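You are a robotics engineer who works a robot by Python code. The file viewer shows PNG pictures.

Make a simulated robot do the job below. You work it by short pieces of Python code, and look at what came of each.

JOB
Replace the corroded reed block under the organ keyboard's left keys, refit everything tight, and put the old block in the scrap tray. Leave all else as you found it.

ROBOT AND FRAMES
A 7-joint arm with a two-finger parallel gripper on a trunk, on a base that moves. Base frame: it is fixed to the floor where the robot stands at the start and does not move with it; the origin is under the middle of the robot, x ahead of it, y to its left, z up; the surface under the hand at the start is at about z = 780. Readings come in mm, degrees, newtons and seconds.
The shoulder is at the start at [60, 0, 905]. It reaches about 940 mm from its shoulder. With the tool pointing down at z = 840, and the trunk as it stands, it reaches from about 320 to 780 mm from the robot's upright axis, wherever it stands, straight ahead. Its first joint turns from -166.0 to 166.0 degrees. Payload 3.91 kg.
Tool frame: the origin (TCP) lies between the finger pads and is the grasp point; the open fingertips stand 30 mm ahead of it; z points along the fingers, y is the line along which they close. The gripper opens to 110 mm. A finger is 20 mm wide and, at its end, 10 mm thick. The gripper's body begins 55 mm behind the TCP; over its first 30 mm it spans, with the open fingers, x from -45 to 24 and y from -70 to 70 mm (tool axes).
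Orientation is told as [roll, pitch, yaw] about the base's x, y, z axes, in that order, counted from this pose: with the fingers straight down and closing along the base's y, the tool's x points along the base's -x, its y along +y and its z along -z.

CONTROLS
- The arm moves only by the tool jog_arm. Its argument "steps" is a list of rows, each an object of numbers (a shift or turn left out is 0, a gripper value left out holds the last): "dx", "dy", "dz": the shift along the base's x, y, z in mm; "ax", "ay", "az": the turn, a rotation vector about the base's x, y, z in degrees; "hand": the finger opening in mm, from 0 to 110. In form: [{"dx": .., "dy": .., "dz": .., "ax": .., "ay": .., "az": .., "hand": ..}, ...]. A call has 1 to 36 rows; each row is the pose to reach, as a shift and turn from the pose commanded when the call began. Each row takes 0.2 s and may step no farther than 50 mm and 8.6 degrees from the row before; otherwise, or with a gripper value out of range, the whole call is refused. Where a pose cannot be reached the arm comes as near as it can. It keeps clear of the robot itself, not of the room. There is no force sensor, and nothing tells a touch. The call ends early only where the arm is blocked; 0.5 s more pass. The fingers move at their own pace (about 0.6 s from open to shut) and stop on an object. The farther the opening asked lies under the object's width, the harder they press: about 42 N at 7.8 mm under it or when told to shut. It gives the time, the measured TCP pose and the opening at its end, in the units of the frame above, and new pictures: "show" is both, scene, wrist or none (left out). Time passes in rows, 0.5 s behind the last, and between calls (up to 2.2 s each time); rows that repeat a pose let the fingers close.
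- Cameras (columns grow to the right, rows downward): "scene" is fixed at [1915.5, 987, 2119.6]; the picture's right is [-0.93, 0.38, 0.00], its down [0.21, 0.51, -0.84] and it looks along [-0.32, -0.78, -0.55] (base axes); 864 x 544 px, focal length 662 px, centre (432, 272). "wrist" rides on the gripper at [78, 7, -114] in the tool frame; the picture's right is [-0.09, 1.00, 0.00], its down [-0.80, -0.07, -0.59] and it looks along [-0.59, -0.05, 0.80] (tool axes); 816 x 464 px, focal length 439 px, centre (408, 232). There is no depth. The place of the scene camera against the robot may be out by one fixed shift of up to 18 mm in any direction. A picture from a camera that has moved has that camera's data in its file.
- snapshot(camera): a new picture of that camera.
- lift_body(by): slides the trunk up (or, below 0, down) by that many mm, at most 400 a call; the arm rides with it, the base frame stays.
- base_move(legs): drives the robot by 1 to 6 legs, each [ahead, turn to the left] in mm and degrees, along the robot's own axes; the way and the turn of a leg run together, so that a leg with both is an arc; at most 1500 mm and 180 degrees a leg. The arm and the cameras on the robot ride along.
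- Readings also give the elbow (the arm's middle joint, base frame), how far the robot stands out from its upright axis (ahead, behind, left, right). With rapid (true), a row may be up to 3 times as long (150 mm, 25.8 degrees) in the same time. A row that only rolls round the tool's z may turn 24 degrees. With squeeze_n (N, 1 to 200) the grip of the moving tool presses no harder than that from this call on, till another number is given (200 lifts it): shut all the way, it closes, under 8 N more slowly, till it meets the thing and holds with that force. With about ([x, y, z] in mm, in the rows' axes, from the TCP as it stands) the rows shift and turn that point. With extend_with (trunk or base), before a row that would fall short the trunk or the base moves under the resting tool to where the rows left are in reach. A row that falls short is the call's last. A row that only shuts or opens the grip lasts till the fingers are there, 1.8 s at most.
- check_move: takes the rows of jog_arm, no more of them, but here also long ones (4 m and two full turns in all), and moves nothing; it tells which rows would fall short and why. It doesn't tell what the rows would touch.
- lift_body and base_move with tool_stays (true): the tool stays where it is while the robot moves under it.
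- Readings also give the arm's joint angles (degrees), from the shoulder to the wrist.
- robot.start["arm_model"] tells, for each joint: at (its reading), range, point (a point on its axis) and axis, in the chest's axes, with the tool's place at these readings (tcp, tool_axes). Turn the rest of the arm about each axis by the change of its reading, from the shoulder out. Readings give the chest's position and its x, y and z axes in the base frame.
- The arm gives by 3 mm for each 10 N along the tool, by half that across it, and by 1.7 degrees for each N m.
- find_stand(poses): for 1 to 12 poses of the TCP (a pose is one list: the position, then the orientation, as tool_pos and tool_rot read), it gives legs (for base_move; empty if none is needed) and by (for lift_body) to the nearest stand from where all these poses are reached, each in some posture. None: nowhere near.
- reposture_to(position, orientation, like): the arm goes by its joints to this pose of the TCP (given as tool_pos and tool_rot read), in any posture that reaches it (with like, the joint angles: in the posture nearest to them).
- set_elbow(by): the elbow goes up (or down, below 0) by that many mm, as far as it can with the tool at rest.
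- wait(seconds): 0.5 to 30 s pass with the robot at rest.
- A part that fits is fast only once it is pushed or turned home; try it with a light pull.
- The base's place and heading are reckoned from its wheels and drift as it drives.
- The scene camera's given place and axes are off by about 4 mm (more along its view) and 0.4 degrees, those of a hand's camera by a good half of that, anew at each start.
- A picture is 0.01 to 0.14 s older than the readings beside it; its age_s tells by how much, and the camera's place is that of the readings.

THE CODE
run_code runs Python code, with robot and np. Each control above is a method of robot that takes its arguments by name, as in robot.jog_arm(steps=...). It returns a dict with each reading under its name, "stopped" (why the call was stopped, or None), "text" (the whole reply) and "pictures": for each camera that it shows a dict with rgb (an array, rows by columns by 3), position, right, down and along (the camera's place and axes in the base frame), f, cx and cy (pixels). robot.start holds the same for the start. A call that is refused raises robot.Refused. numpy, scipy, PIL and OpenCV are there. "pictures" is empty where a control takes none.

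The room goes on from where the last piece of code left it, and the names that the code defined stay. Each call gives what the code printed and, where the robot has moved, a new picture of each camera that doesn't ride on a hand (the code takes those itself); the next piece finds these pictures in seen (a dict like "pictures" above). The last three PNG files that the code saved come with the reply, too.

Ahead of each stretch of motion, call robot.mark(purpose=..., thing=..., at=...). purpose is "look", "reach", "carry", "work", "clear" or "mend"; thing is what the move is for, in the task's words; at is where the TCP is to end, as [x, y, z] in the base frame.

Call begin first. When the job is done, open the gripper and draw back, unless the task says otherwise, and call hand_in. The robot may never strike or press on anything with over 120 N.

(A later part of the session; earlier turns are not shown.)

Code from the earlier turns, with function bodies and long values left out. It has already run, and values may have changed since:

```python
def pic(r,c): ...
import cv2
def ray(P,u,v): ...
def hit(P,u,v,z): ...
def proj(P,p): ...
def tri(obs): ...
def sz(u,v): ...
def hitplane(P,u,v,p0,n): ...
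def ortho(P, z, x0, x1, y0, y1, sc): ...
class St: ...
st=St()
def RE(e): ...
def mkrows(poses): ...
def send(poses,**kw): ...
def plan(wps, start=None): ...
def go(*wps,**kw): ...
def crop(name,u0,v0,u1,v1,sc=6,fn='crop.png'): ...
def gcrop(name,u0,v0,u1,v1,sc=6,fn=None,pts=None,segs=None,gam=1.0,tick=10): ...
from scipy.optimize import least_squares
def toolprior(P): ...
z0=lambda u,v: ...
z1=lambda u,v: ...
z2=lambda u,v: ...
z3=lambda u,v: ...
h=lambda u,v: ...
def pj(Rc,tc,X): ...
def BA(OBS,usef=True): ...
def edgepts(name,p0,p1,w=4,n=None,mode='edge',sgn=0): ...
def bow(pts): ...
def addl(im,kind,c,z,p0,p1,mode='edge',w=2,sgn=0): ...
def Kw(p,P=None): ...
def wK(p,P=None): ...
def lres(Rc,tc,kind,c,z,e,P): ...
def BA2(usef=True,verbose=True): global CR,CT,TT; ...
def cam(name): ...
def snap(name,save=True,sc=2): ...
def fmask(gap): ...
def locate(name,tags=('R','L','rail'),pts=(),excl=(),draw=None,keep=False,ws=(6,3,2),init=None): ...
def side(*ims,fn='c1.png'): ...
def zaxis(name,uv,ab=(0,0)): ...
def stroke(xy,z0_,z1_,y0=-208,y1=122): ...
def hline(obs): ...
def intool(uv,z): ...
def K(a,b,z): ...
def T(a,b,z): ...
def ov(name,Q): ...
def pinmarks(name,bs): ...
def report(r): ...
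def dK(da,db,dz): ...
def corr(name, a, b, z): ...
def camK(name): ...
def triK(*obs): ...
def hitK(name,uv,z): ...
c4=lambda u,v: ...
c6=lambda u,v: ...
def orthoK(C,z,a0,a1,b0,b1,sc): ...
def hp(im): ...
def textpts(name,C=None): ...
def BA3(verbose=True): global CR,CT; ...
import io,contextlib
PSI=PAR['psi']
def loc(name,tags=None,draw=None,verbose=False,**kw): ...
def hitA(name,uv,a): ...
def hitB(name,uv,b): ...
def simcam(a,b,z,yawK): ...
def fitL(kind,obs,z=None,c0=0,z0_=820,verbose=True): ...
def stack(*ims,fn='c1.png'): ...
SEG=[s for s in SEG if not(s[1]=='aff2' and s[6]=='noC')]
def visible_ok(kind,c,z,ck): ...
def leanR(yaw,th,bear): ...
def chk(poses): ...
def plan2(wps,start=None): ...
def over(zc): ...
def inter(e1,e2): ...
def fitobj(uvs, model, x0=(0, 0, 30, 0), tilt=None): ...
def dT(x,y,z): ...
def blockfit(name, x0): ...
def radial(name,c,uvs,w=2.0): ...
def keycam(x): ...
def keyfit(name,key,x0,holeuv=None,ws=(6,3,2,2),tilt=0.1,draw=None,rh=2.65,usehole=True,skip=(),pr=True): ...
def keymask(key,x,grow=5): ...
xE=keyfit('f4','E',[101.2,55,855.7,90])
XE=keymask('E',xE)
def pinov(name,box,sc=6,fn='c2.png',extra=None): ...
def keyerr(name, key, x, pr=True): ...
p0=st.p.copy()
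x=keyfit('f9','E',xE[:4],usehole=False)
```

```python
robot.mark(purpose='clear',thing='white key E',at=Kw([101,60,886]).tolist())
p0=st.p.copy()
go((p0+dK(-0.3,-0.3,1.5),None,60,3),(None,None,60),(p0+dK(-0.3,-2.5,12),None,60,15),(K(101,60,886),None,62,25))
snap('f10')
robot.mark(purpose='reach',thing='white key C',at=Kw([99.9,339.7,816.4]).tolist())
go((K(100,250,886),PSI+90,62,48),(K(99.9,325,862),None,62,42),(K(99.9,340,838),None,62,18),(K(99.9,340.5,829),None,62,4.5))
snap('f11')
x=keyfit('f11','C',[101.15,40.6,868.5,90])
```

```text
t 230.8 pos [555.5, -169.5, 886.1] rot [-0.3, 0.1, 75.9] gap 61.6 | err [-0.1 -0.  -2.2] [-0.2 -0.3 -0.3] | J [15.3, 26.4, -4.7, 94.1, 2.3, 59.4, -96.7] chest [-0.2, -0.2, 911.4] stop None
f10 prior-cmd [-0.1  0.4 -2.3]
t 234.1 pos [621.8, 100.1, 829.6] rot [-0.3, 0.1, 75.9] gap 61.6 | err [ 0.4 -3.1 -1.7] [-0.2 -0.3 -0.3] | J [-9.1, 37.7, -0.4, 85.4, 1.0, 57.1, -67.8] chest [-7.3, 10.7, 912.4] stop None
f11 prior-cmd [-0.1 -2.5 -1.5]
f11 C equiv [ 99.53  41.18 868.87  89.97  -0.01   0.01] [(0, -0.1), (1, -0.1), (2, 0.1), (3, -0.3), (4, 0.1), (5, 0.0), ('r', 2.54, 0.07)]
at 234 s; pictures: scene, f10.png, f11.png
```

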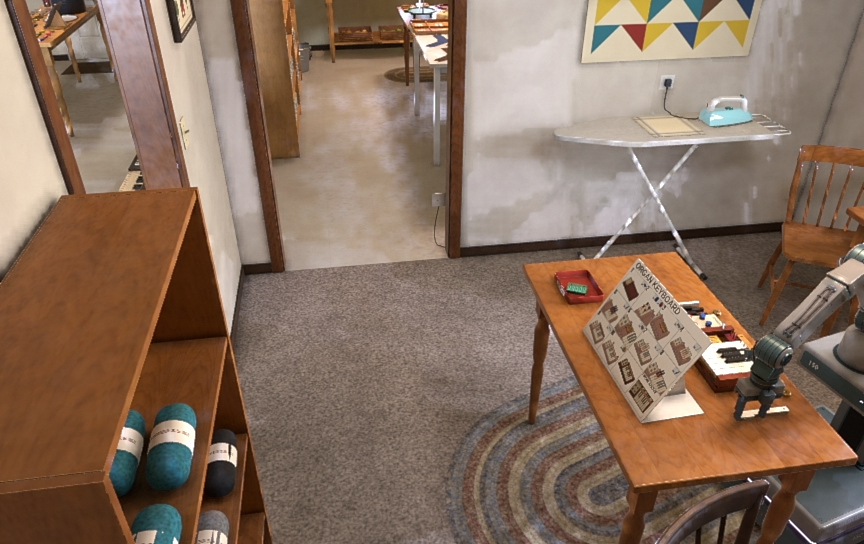

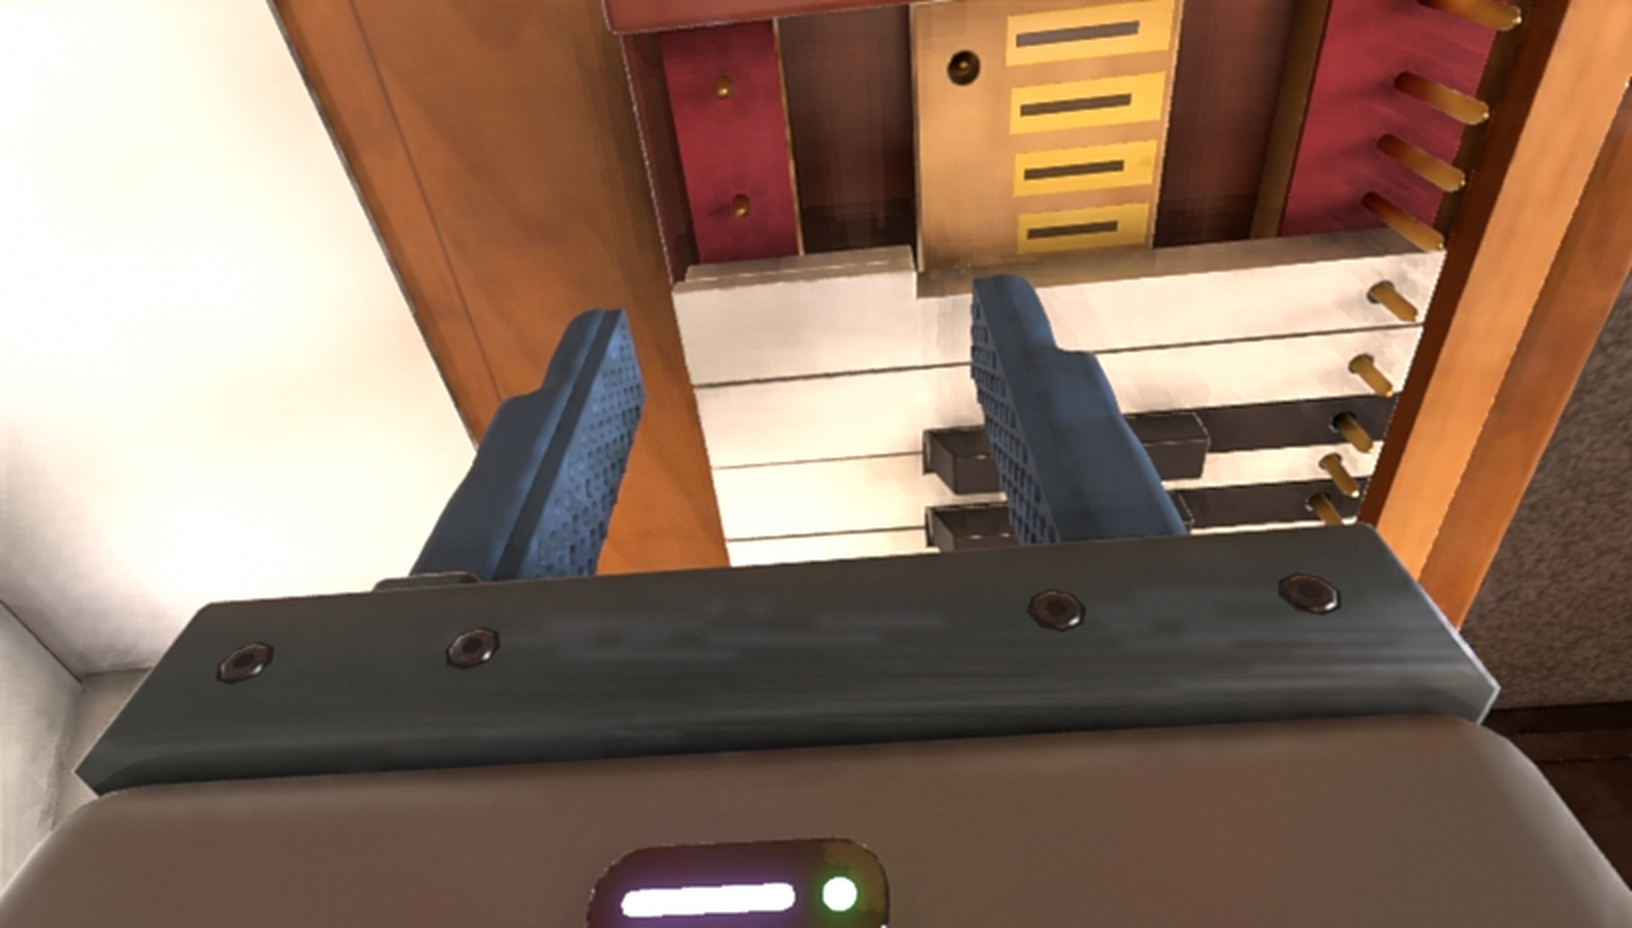

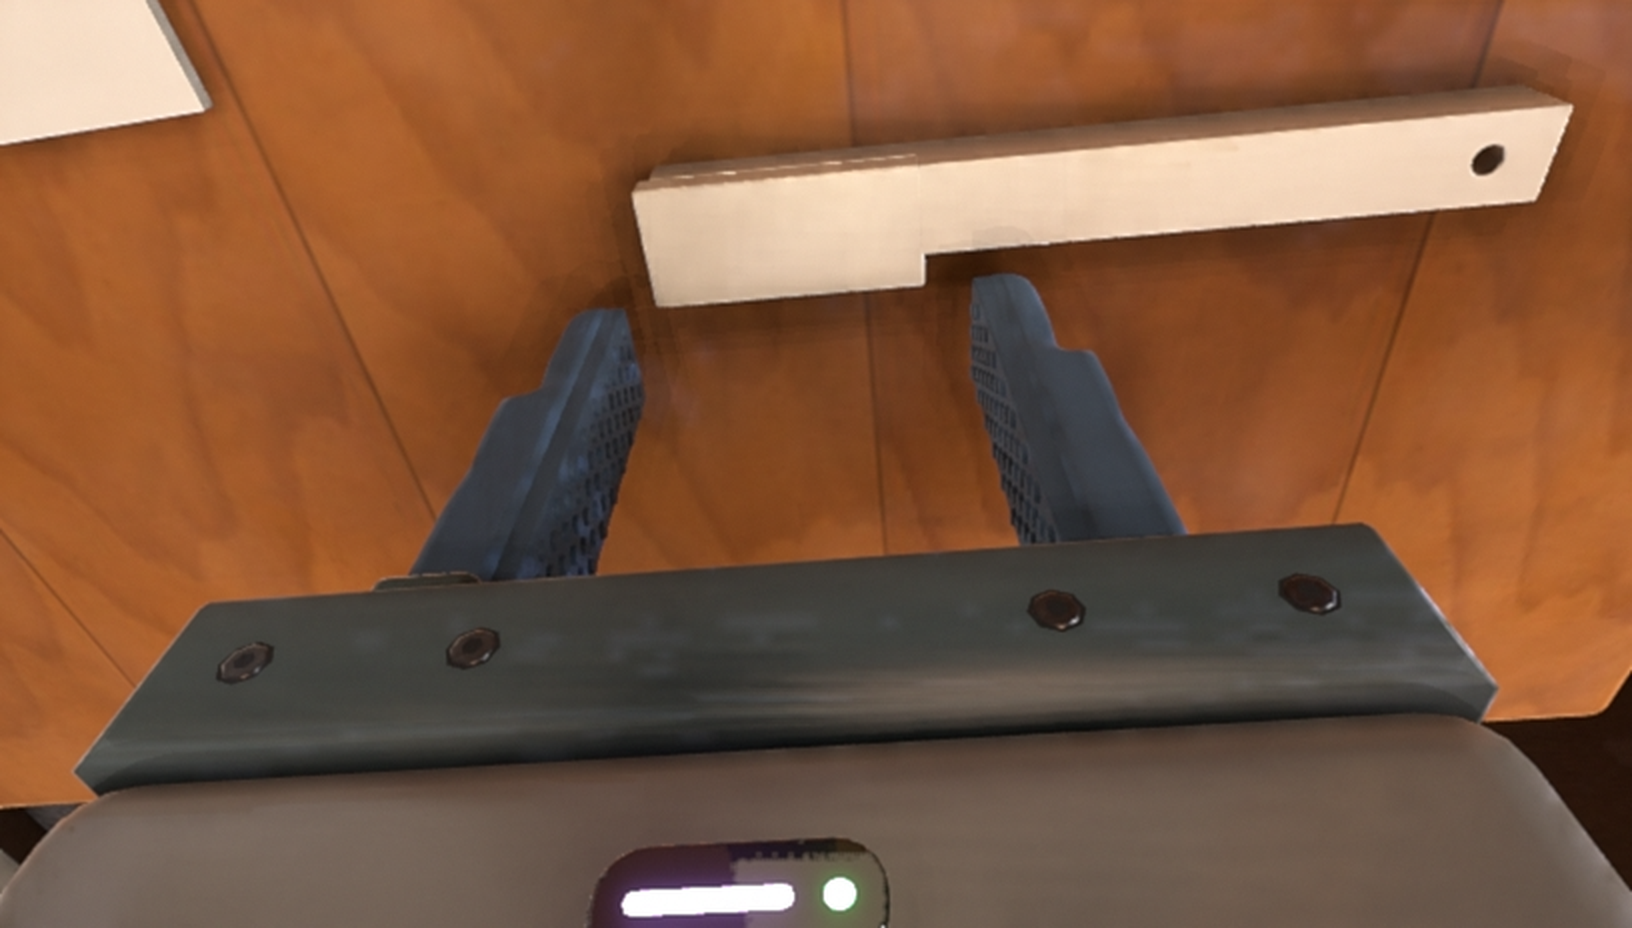

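```python
print({k:v for k,v in st.last.items() if k not in('pictures','text')})
go((st.p+dK(1.2,-1.2,-12.6),None,58,4.5))
snap('f12')
x=keyfit('f12','C',[101.15,39.8,855.8,90])
```

```text
{'stopped': None, 'time_s': 234.1, 'tool_pos': [621.8, 100.1, 829.6], 'tool_rot': [-0.3, 0.1, 75.9], 'finger_gap': 61.6, 'joint angles': [-9.1, 37.7, -0.4, 85.4, 1.0, 57.1, -67.8], 'elbow': [322.4, 42.1, 1185.8], "joints allow a turn about the tool's z of": [280.0, -140.0], 'trunk travel left (down, up)': [-353.0, 257.0], 'robot x, y, heading': [1.0, 3.7, 0.3], 'stands out': [681.0, 252.0, 260.0, 258.0], 'chest position': [-7.3, 10.7, 912.4], 'chest axes': [[1.0, 0.0001, 0.009], [0.0, 0.9999, -0.013], [-0.009, 0.013, 0.9999]]}
t 235.6 pos [622.6, 99.7, 816.3] rot [0.1, 0.0, 76.0] gap 57.9 | err [ 0.3 -2.1 -2.4] [ 0.   0.1 -0.2] | J [-8.5, 39.2, -0.1, 85.0, 1.2, 56.3, -68.3] chest [-8.4, 13.8, 911.7] stop None
f12 prior-cmd [ 0.5 -1.4 -2.1]
f12 C equiv [101.28  40.37 857.25  89.83   0.06   0.02] [(0, 0.0), (1, -0.2), (2, 0.4), (3, -0.2), (5, -0.0), ('r', 2.51, 0.1)]
at 236 s; pictures: scene, f12.png
```

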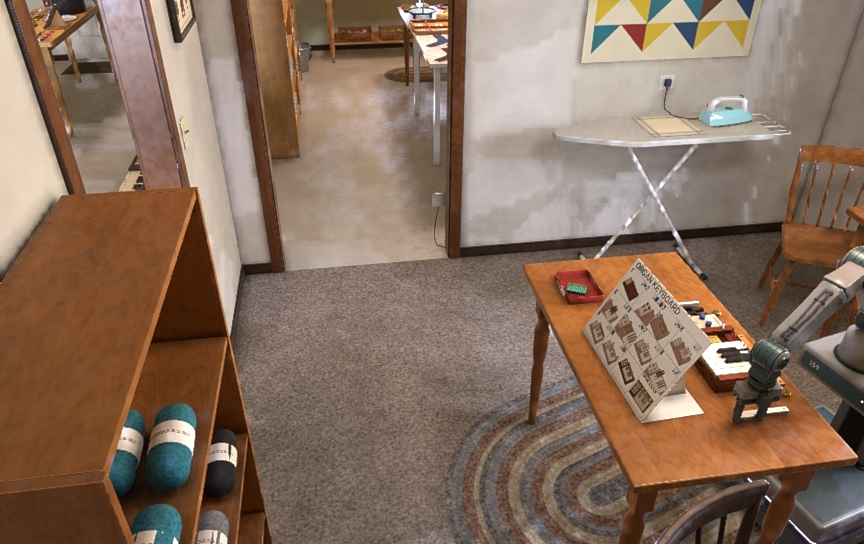

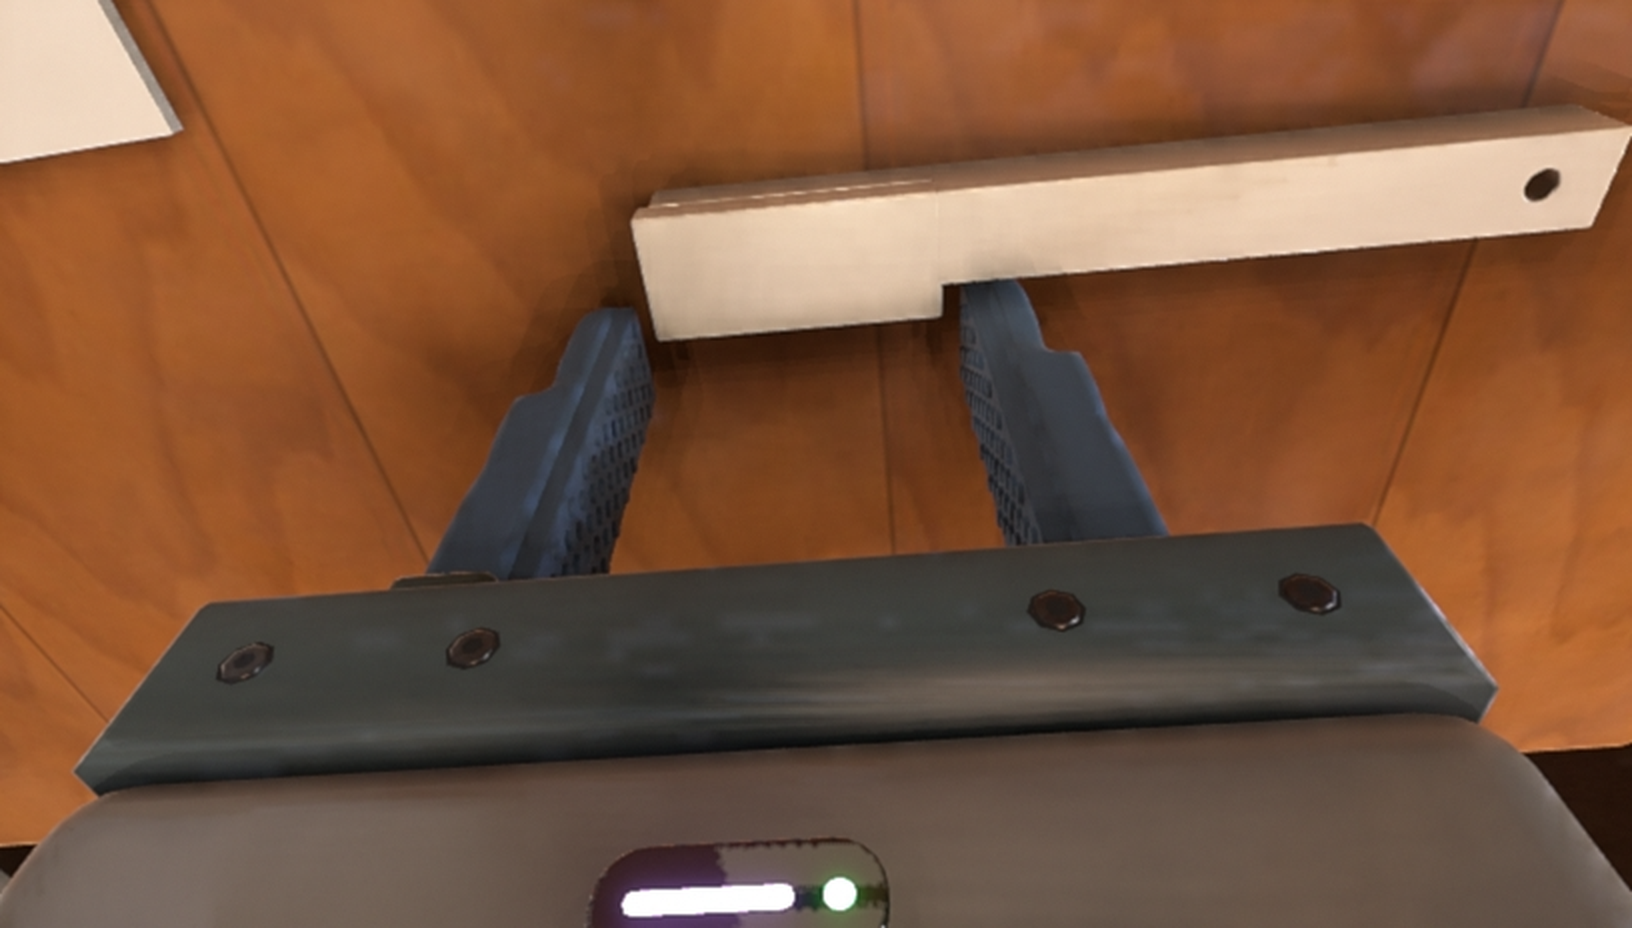

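```python
go((st.p+dK(0,-0.5,-1.7),None,58,1))
snap('f13',save=False);x=keyfit('f13','C',[101.15,39.8,855.8,90])
if abs(x[1]-39.7)<0.7 and abs(x[2]-855.5)<1.0:
    go((None,None,0))
    snap('f14');xC=keyfit('f14','C',[101.15,39.8,855.8,90])
```

```text
t 237.2 pos [622.2, 101.7, 816.1] rot [0.1, 0.1, 76.0] gap 57.9 | err [ 0.1  0.4 -0.9] [-0.1  0.1 -0.2] | J [-8.7, 39.1, -0.1, 85.4, 1.1, 56.0, -68.0] chest [-7.4, 12.2, 912.4] stop None
f13 prior-cmd [ 0.  -0.1 -1.4]
f13 C equiv [100.7   40.63 855.64  89.81   0.05   0.02] [(0, -0.0), (1, -0.2), (2, 0.4), (3, -0.2), (4, -0.0), (5, -0.1), ('r', 2.54, 0.08)]
at 237 s; pictures: scene
```

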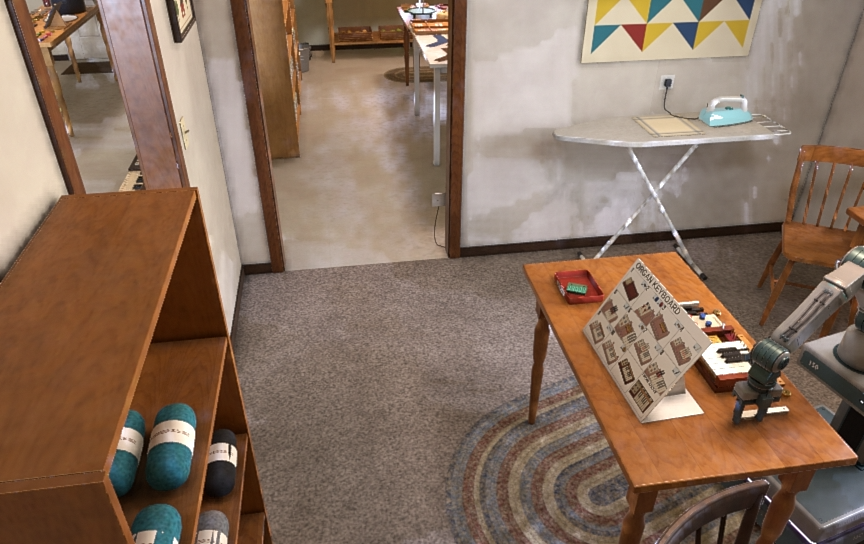

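```python
go((st.p+dK(0.2,-1.0,0),None,58,1.5),(None,None,58),(None,None,0))
snap('f14');xC=keyfit('f14','C',[101.15,39.8,855.8,90])
```

```text
t 238.6 pos [622.3, 97.6, 814.6] rot [0.0, 0.1, 76.3] gap 49.7 | err [ 0.2 -2.6 -2.4] [-0.1  0.   0.1] | J [-8.6, 39.0, -0.1, 85.6, 0.9, 55.8, -68.3] chest [-7.2, 11.8, 912.5] stop None
f14 prior-cmd [ 0.3 -2.3 -2.3]
f14 C equiv [101.14  38.66 855.39  89.84   0.04   0.02] [(0, -0.0), (1, -0.2), (2, 0.3), (3, -0.2), (5, -0.0), ('r', 2.52, 0.09)]
at 239 s; pictures: scene, f14.png
```

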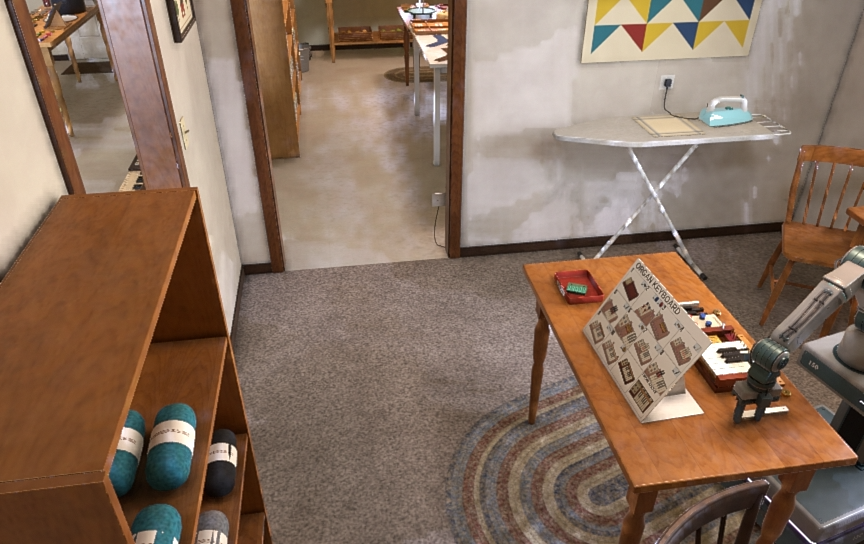

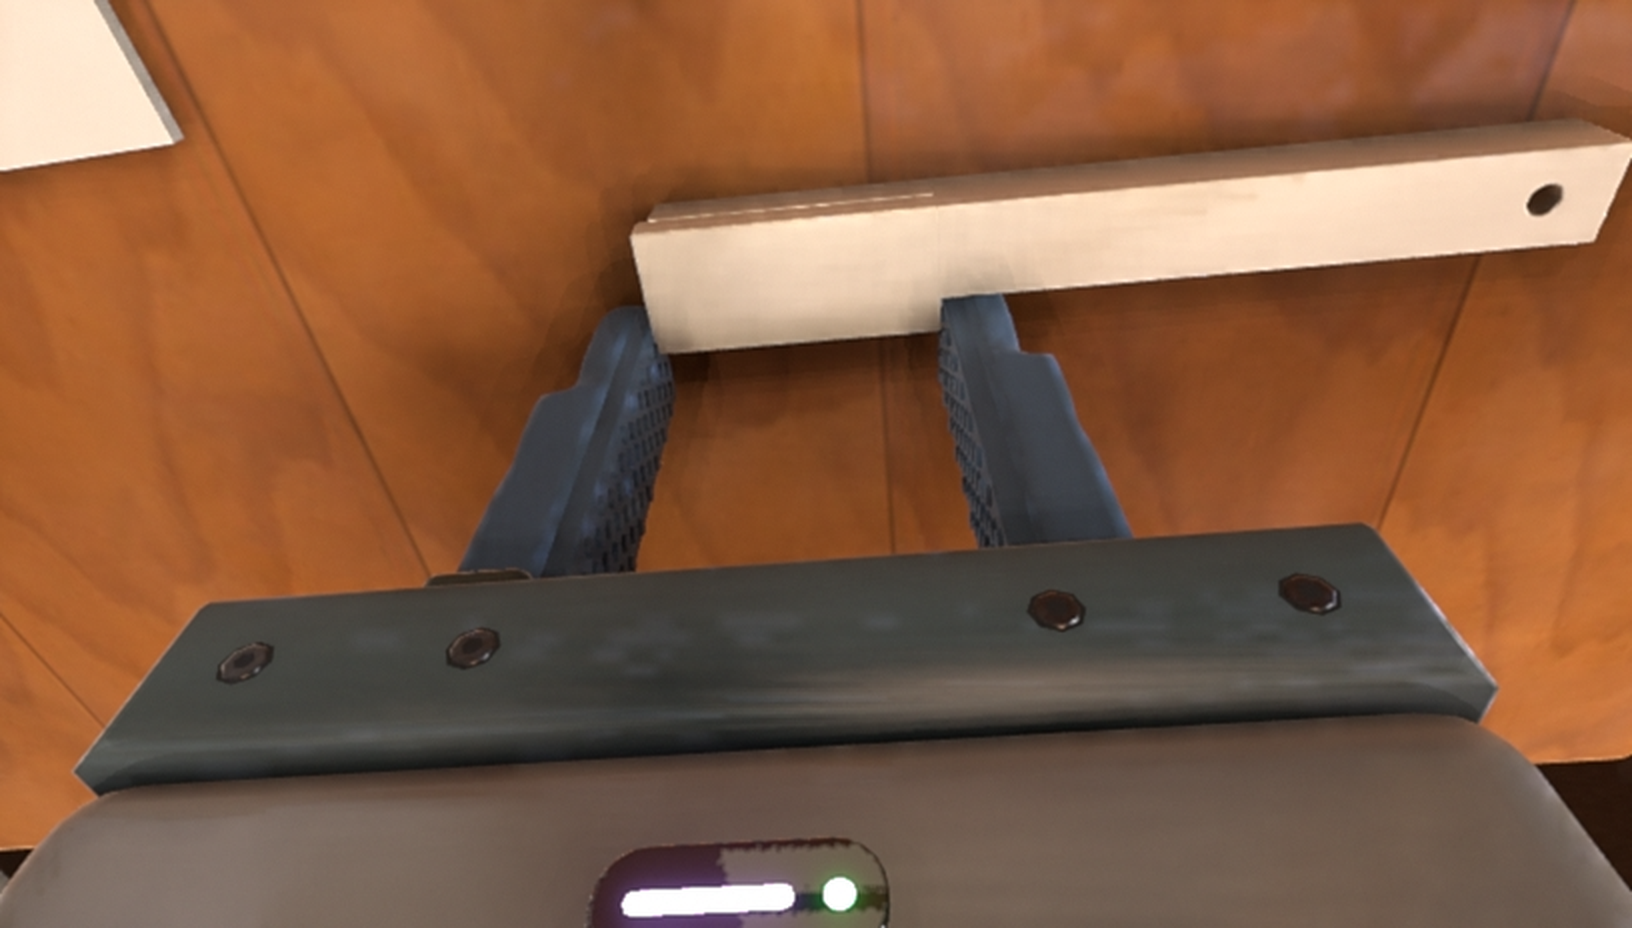

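```python
robot.mark(purpose='carry',thing='white key C',at=Kw([101.15,38.7,855.4]).tolist())
go((st.p+[0,0,8],None,0,8),(K(101,325,865),None,0,30),(K(101,280,900),None,0,35),(K(101.2,200,906),None,0,42),(K(101.2,70,902),None,0,44),(K(101.2,40,895),None,0,16),(K(101.2,38.7,887),None,0,2.7))
snap('f15');xC=keyfit('f15','C',xC[:4]);XC=keymask('C',xC)
TAGS=['R','F','E','noC']
loc('f15',excl=XC,verbose=True,draw='c1.png');d=keyerr('f15','C',xC)
pinov('f15',(620,0,816,260),sc=5)
```

```text
t 242.9 pos [551.5, -192.0, 887.7] rot [0.0, 0.1, 76.3] gap 49.7 | err [ 0.8 -1.8 -1.6] [-0.1  0.   0.1] | J [17.0, 26.9, -6.0, 93.2, 3.1, 60.1, -100.2] chest [-0.6, 0.7, 913.9] stop None
f15 prior-cmd [-0.2 -1.4 -1.4]
f15 C equiv [101.17  38.64 855.42  89.83   0.04   0.01] [(0, 0.0), (1, -0.2), (2, 0.4), (3, -0.2), (5, -0.0), ('r', 2.49, 0.09)]
f15 K [ 99.5   37.74 887.57] tilt [-0.    0.17] yawK 90.0 |  vs prior [-0.94 -1.14 -0.3  -0.04  0.01 -0.1 ] sd [0.18 0.12 0.26] | vs cmd [-1.18 -2.53 -1.73] txt 0
    [('af', -1.0), ('g3', -0.0), ('g3', -0.5), ('g4', 0.2), ('ab', -0.9), ('af', 0.1), ('ab', 0.2), ('g3', 0.1), ('bFr', -0.2), ('bci', 0.0), ('acf', -0.0)]
C rear err [-1.6  -1.36 32.12] front err [-1.6  -0.97 32.21] yaw err 0.17
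at 243 s; pictures: scene, f15.png, c1.png, c2.png
```

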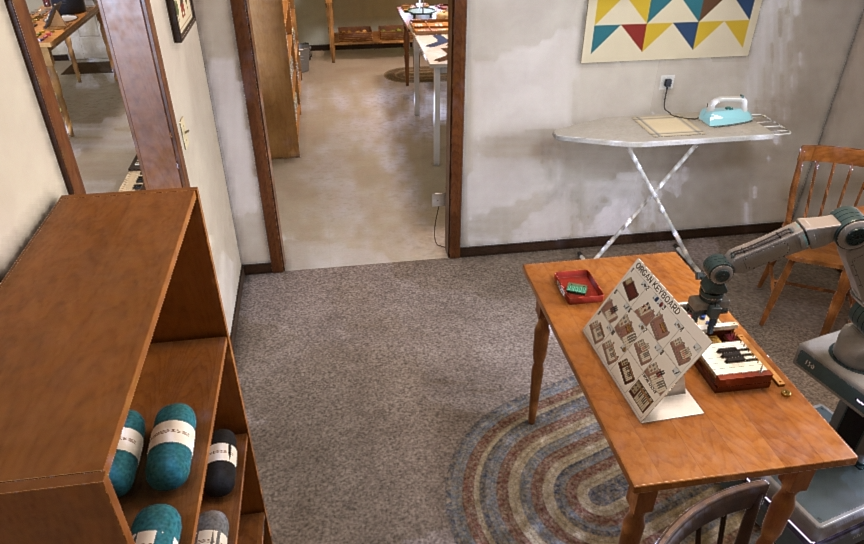

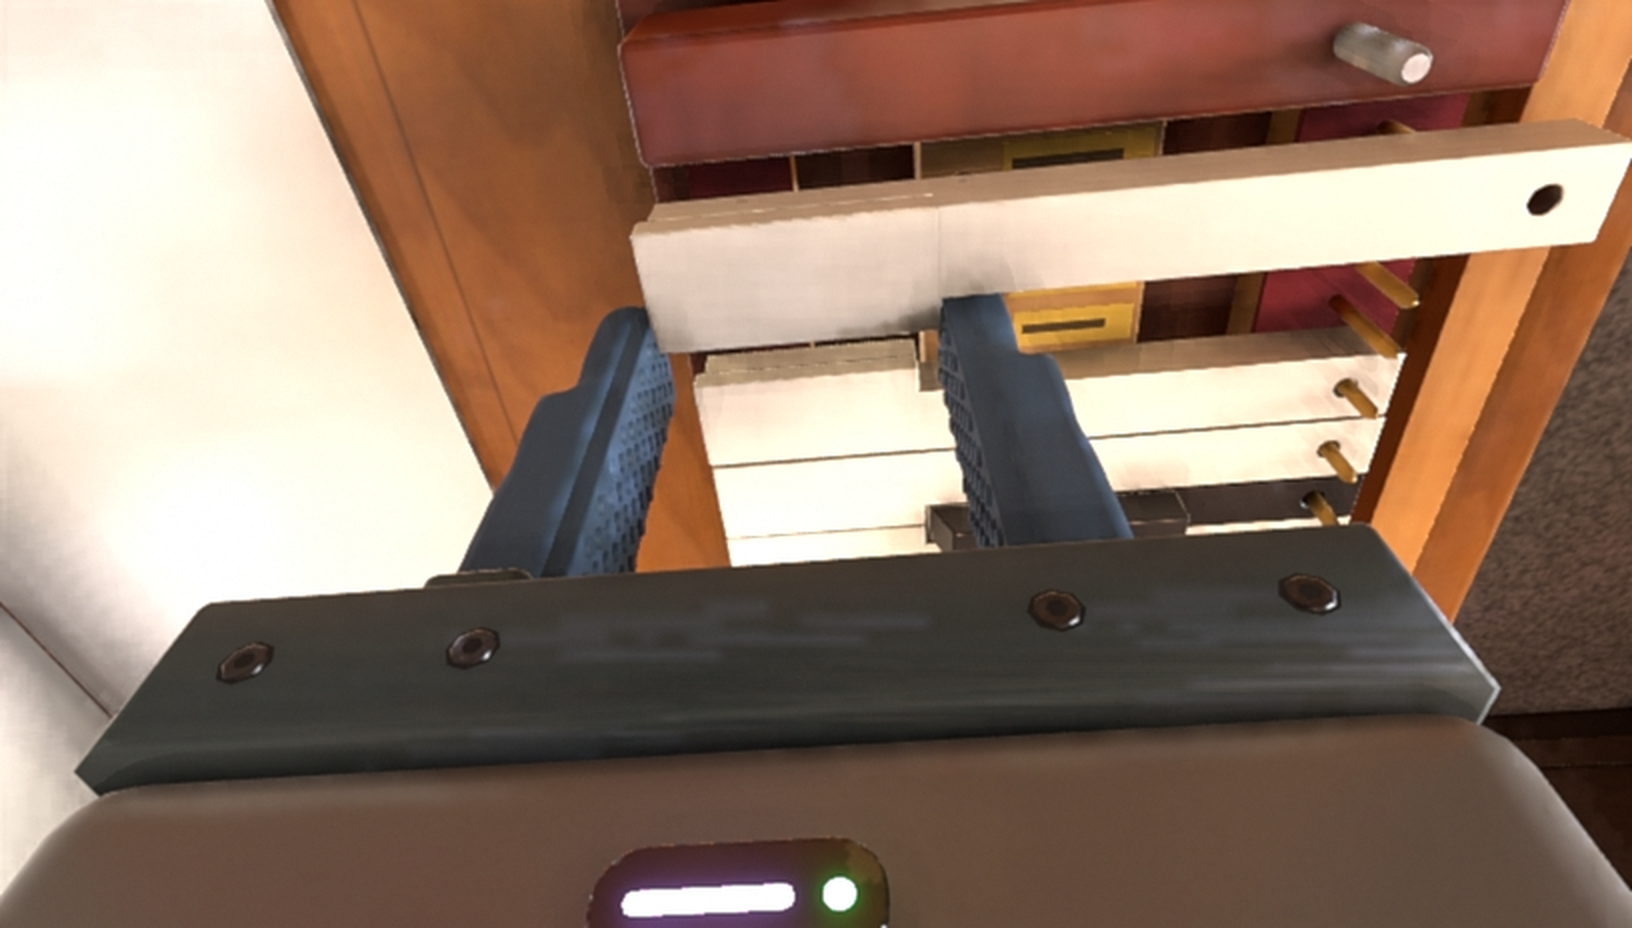

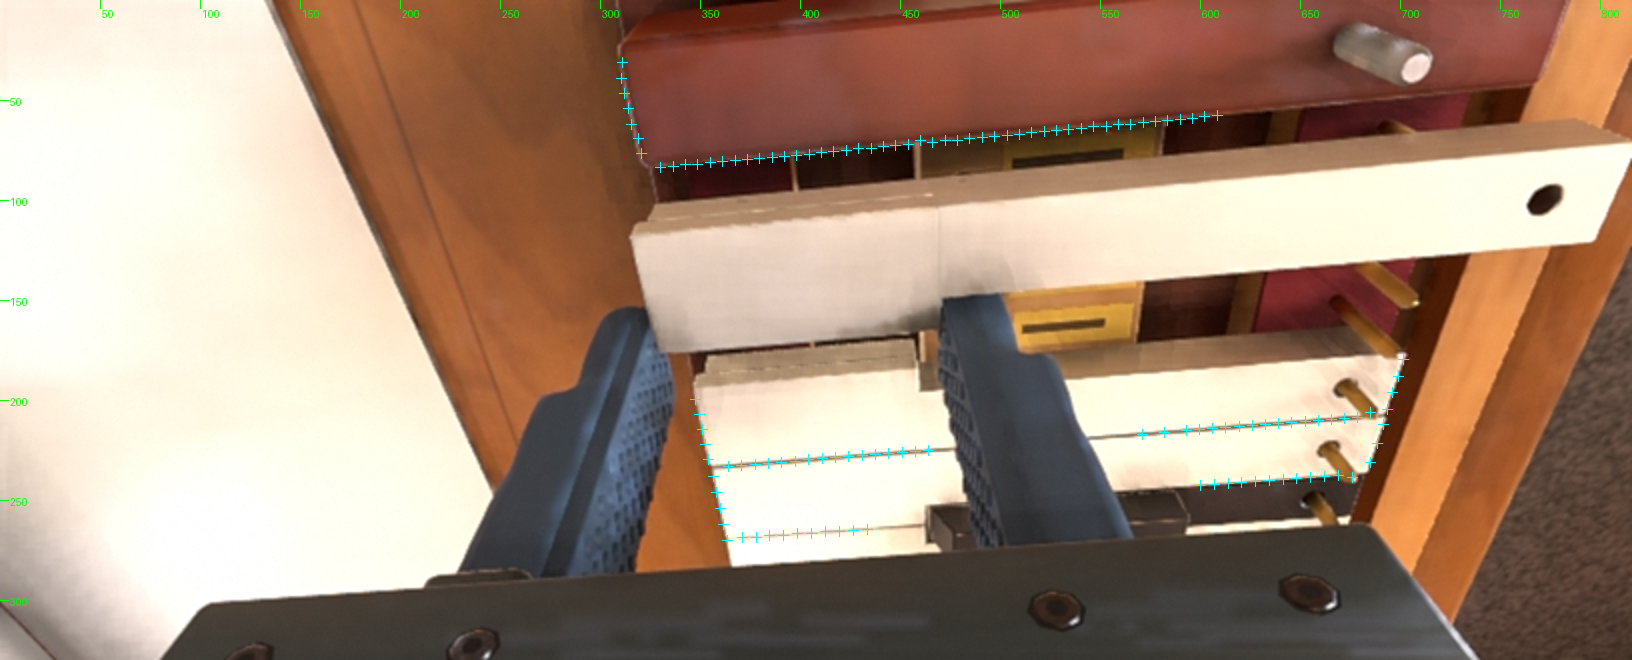

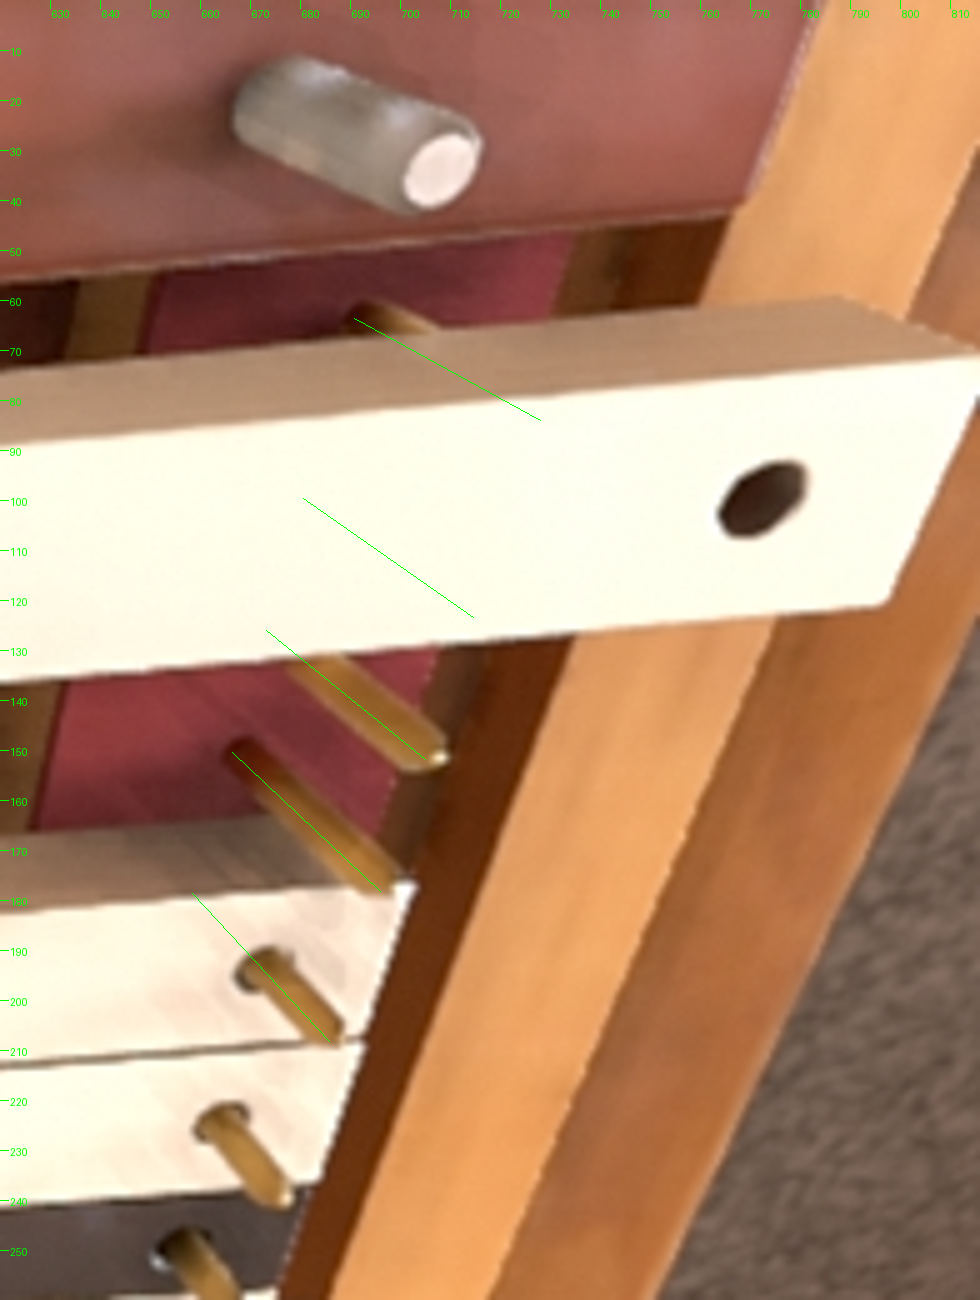

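```python
SEG=[s if not(s[6] in('E','C') and s[1] in('af','ab')) else s[:6]+('old',) for s in SEG]
def studtop(name,k=(0,0,854.9),r=2.3):
    p,R=TT[name];Rc,tc=R@CR,p+R@CT
    th=np.linspace(0,2*np.pi,20,endpoint=False);c=pj(Rc,tc,Kw(k))[0];ring=pj(Rc,tc,Kw(np.array(k)+np.c_[r*np.cos(th),r*np.sin(th),0*th]))
    if not(12<c[0]<804 and 12<c[1]<300): return []
    off=np.zeros(2)
    for w in(3,2,1.5):
        e=radial(name,c+off,ring+off,w=w);nn=(ring-c)/np.linalg.norm(ring-c,axis=1)[:,None]
        s=least_squares(lambda q:((e-ring-q[:2])*nn).sum(1)-q[2],[*off,0],loss='cauchy',f_scale=0.3);off=s.x[:2]
    return [(list(k),c+off)]
loc('f15',excl=XC);sp=studtop('f15');print(sp)
loc('f15',excl=XC,pts=sp,verbose=True);d=keyerr('f15','C',xC)
pinov('f15',(620,0,816,260),sc=5)
```

```text
f15 K [100.1   37.77 887.53] tilt [0.05 0.15] yawK 90.05 |  vs prior [-0.35 -1.26 -0.33 -0.01  0.05 -0.05] sd [0.19 0.12 0.28] | vs cmd [-0.59 -2.64 -1.77] txt 0
[([0, 0, 854.9], array([708.12740402,  34.20037041]))]
f15 K [100.22  37.79 887.24] tilt [0.11 0.05] yawK 90.08 |  vs prior [-0.23 -1.26 -0.62  0.1   0.09 -0.02] sd [0.16 0.11 0.19] | vs cmd [-0.46 -2.65 -2.06] txt 0
    [('af', -0.0), ('g3', 0.0), ('g3', -0.5), ('g4', 0.2), ('ab', 0.2), ('g3', 0.2), ('bFr', -0.2), ('bci', 0.0), ('acf', 1.6)]
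C rear err [-0.92 -1.41 32.  ] front err [-0.92 -0.83 31.82] yaw err 0.25
at 243 s; pictures: c2.png
```

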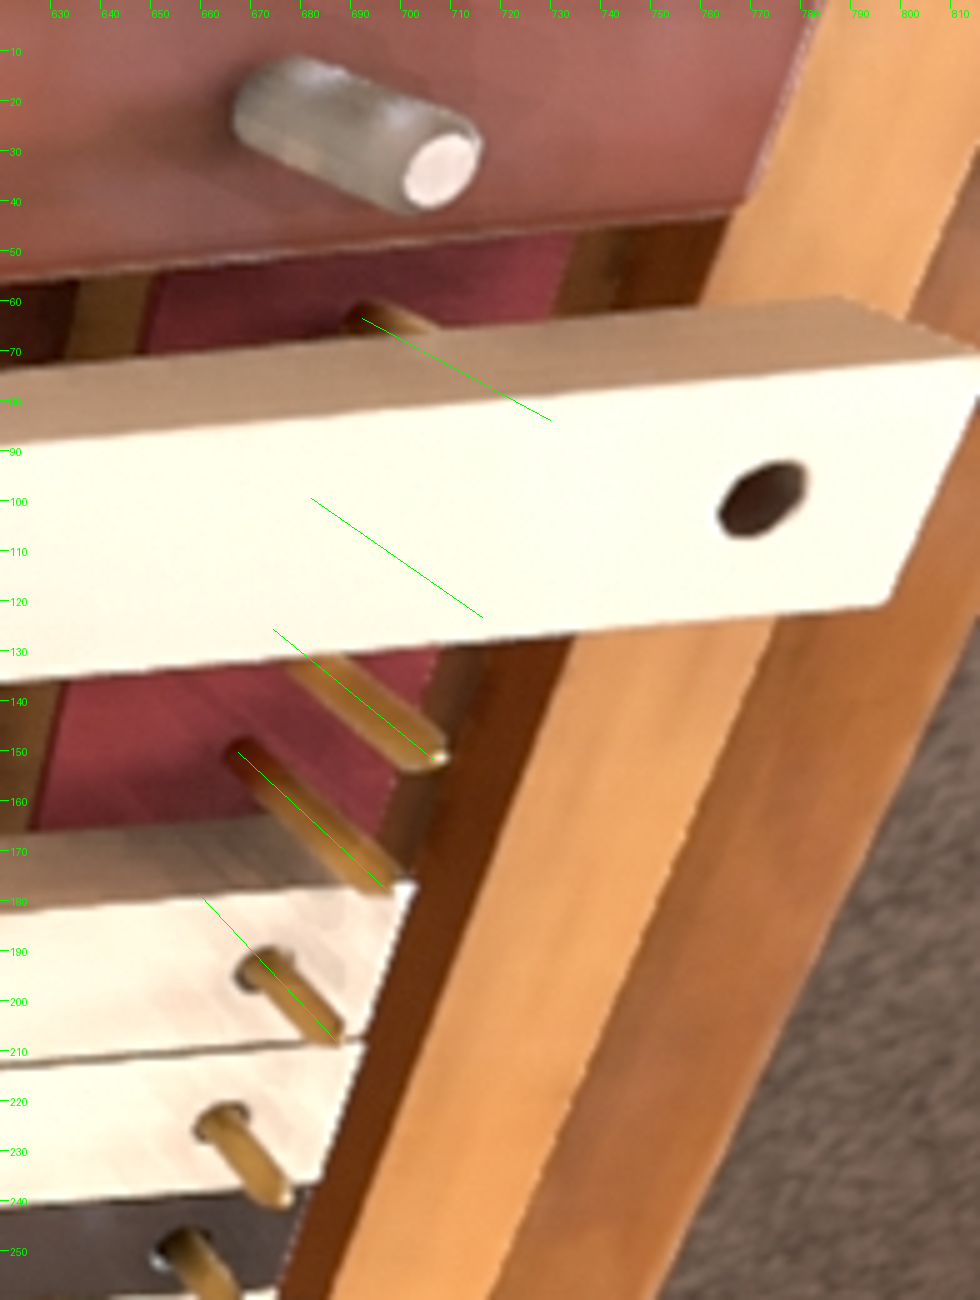

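```python
def L(name,key,x,X,refit=True,usehole=True,save=True,**kw):
    snap(name,save=save)
    with contextlib.redirect_stdout(io.StringIO()): loc(name,excl=X)
    sp=studtop(name)
    sp=[s for s in sp if not any(cv2.pointPolygonTest(np.float32(q),tuple(map(float,s[1])),True)>-8 for q in X)]
    loc(name,excl=X,pts=sp,verbose=True)
    if refit: x=keyfit(name,key,x[:4],usehole=usehole,**kw)
    return keyerr(name,key,x)
go((st.p+dK(0.5,0.7,-4),None,0,2.5))
d=L('f16','C',xC,XC)
```

```text
t 243.7 pos [551.9, -191.0, 884.2] rot [-0.1, 0.2, 76.4] gap 49.7 | err [ 0.6 -1.4 -1.1] [-0.2 -0.   0.2] | J [16.8, 27.3, -5.9, 93.2, 3.1, 59.6, -100.0] chest [-0.6, 0.8, 913.9] stop None
f16 prior-cmd [ 0.6 -1.9 -1.4]
f16 K [101.24  39.72 882.82] tilt [ 0.1  -0.01] yawK 89.98 |  vs prior [-0.29  0.27 -1.12  0.22  0.15 -0.14] sd [0.14 0.12 0.19] | vs cmd [ 0.33 -1.58 -2.48] txt 0
    [('af', -0.6), ('g3', 0.0), ('g3', -0.1), ('ab', 0.3), ('g3', 0.2), ('bFr', -0.2), ('bci', 0.0), ('acf', 0.2)]
f16 C equiv [101.17  38.62 855.43  89.82   0.04   0.01] [(0, 0.0), (1, -0.1), (2, 0.3), (3, -0.2), (5, -0.0), ('r', 2.52, 0.09)]
C rear err [ 0.08  0.75 27.53] front err [ 0.08  1.13 27.38] yaw err 0.17
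at 244 s; pictures: scene, f16.png
```

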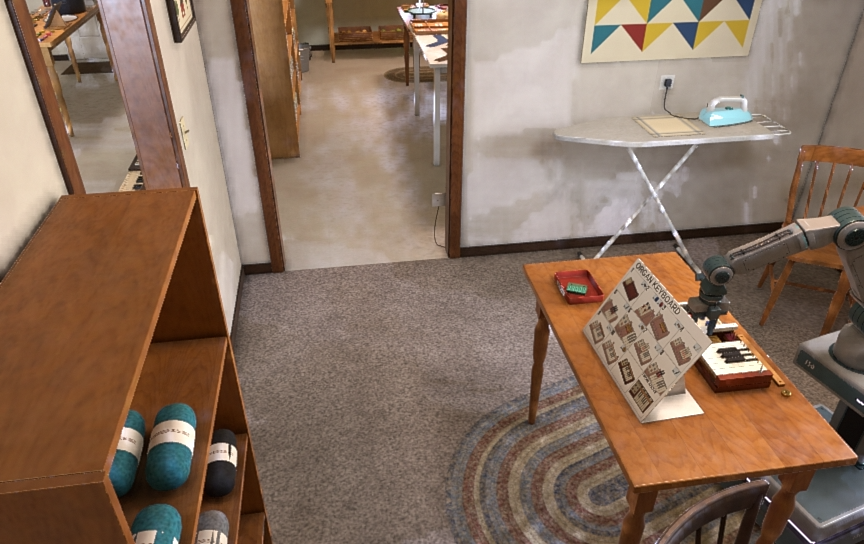

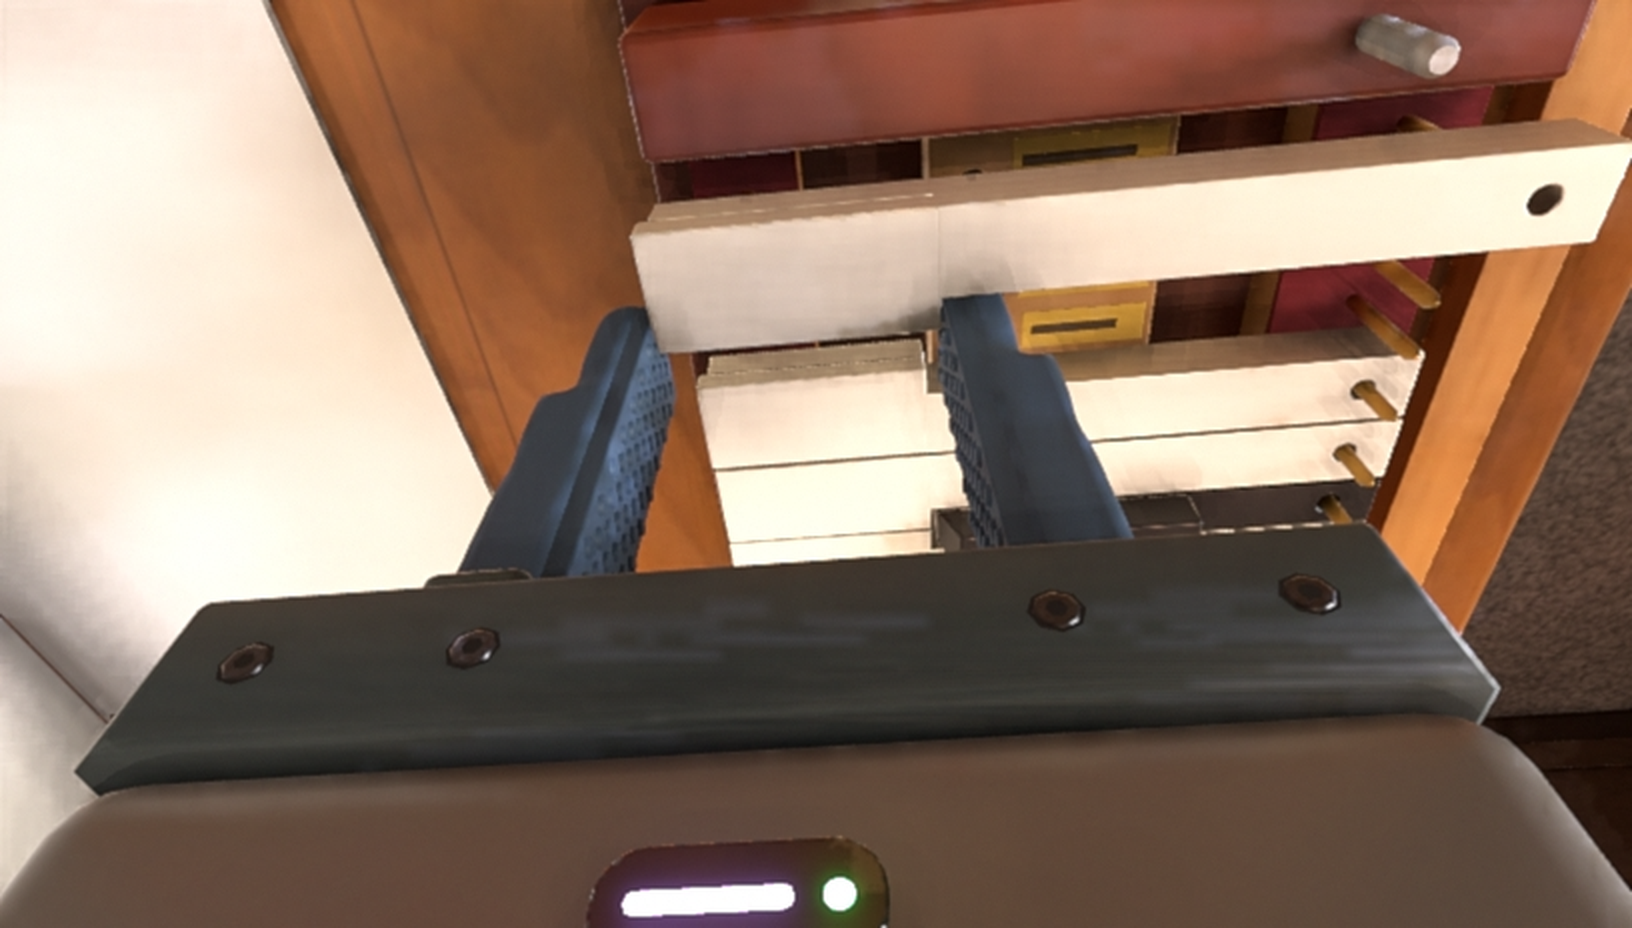

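```python
p0=st.p.copy()
go((p0+dK(0,-1.0,-1.2),None,0,3),(p0+dK(0,-1.0,-10.5),None,0,3.2))
d=L('f17','C',xC,XC)
```

```text
t 244.7 pos [552.7, -191.2, 872.0] rot [0.0, 0.0, 76.2] gap 49.7 | err [ 1.6 -0.6 -2.8] [ 0.  0. -0.] | J [17.0, 28.0, -5.8, 94.0, 3.2, 58.2, -100.1] chest [-0.4, 0.7, 913.9] stop None
f17 prior-cmd [ 1.1 -0.5 -2.3]
f17 K [101.57  38.42 872.38] tilt [0.23 0.06] yawK 90.0 |  vs prior [-0.51 -1.42 -0.16  0.01  0.24 -0.02] sd [0.13 0.08 0.18] | vs cmd [ 0.58 -1.95 -2.42] txt 0
    [('af', -0.1), ('g3', -0.1), ('g3', -0.3), ('ab', 0.2), ('g3', 0.1), ('bci', 0.1), ('bci', 0.1), ('bci', 0.1), ('bci', -0.1), ('bci', 0.1), ('acf', 0.7)]
f17 C equiv [101.17  38.65 855.4   89.83   0.04   0.01] [(0, 0.0), (1, -0.1), (2, 0.5), (3, -0.2), (5, -0.0), ('r', 2.53, 0.09)]
C rear err [ 0.33 -0.61 17.4 ] front err [ 0.33 -0.23 16.96] yaw err 0.16
at 245 s; pictures: scene, f17.png
```

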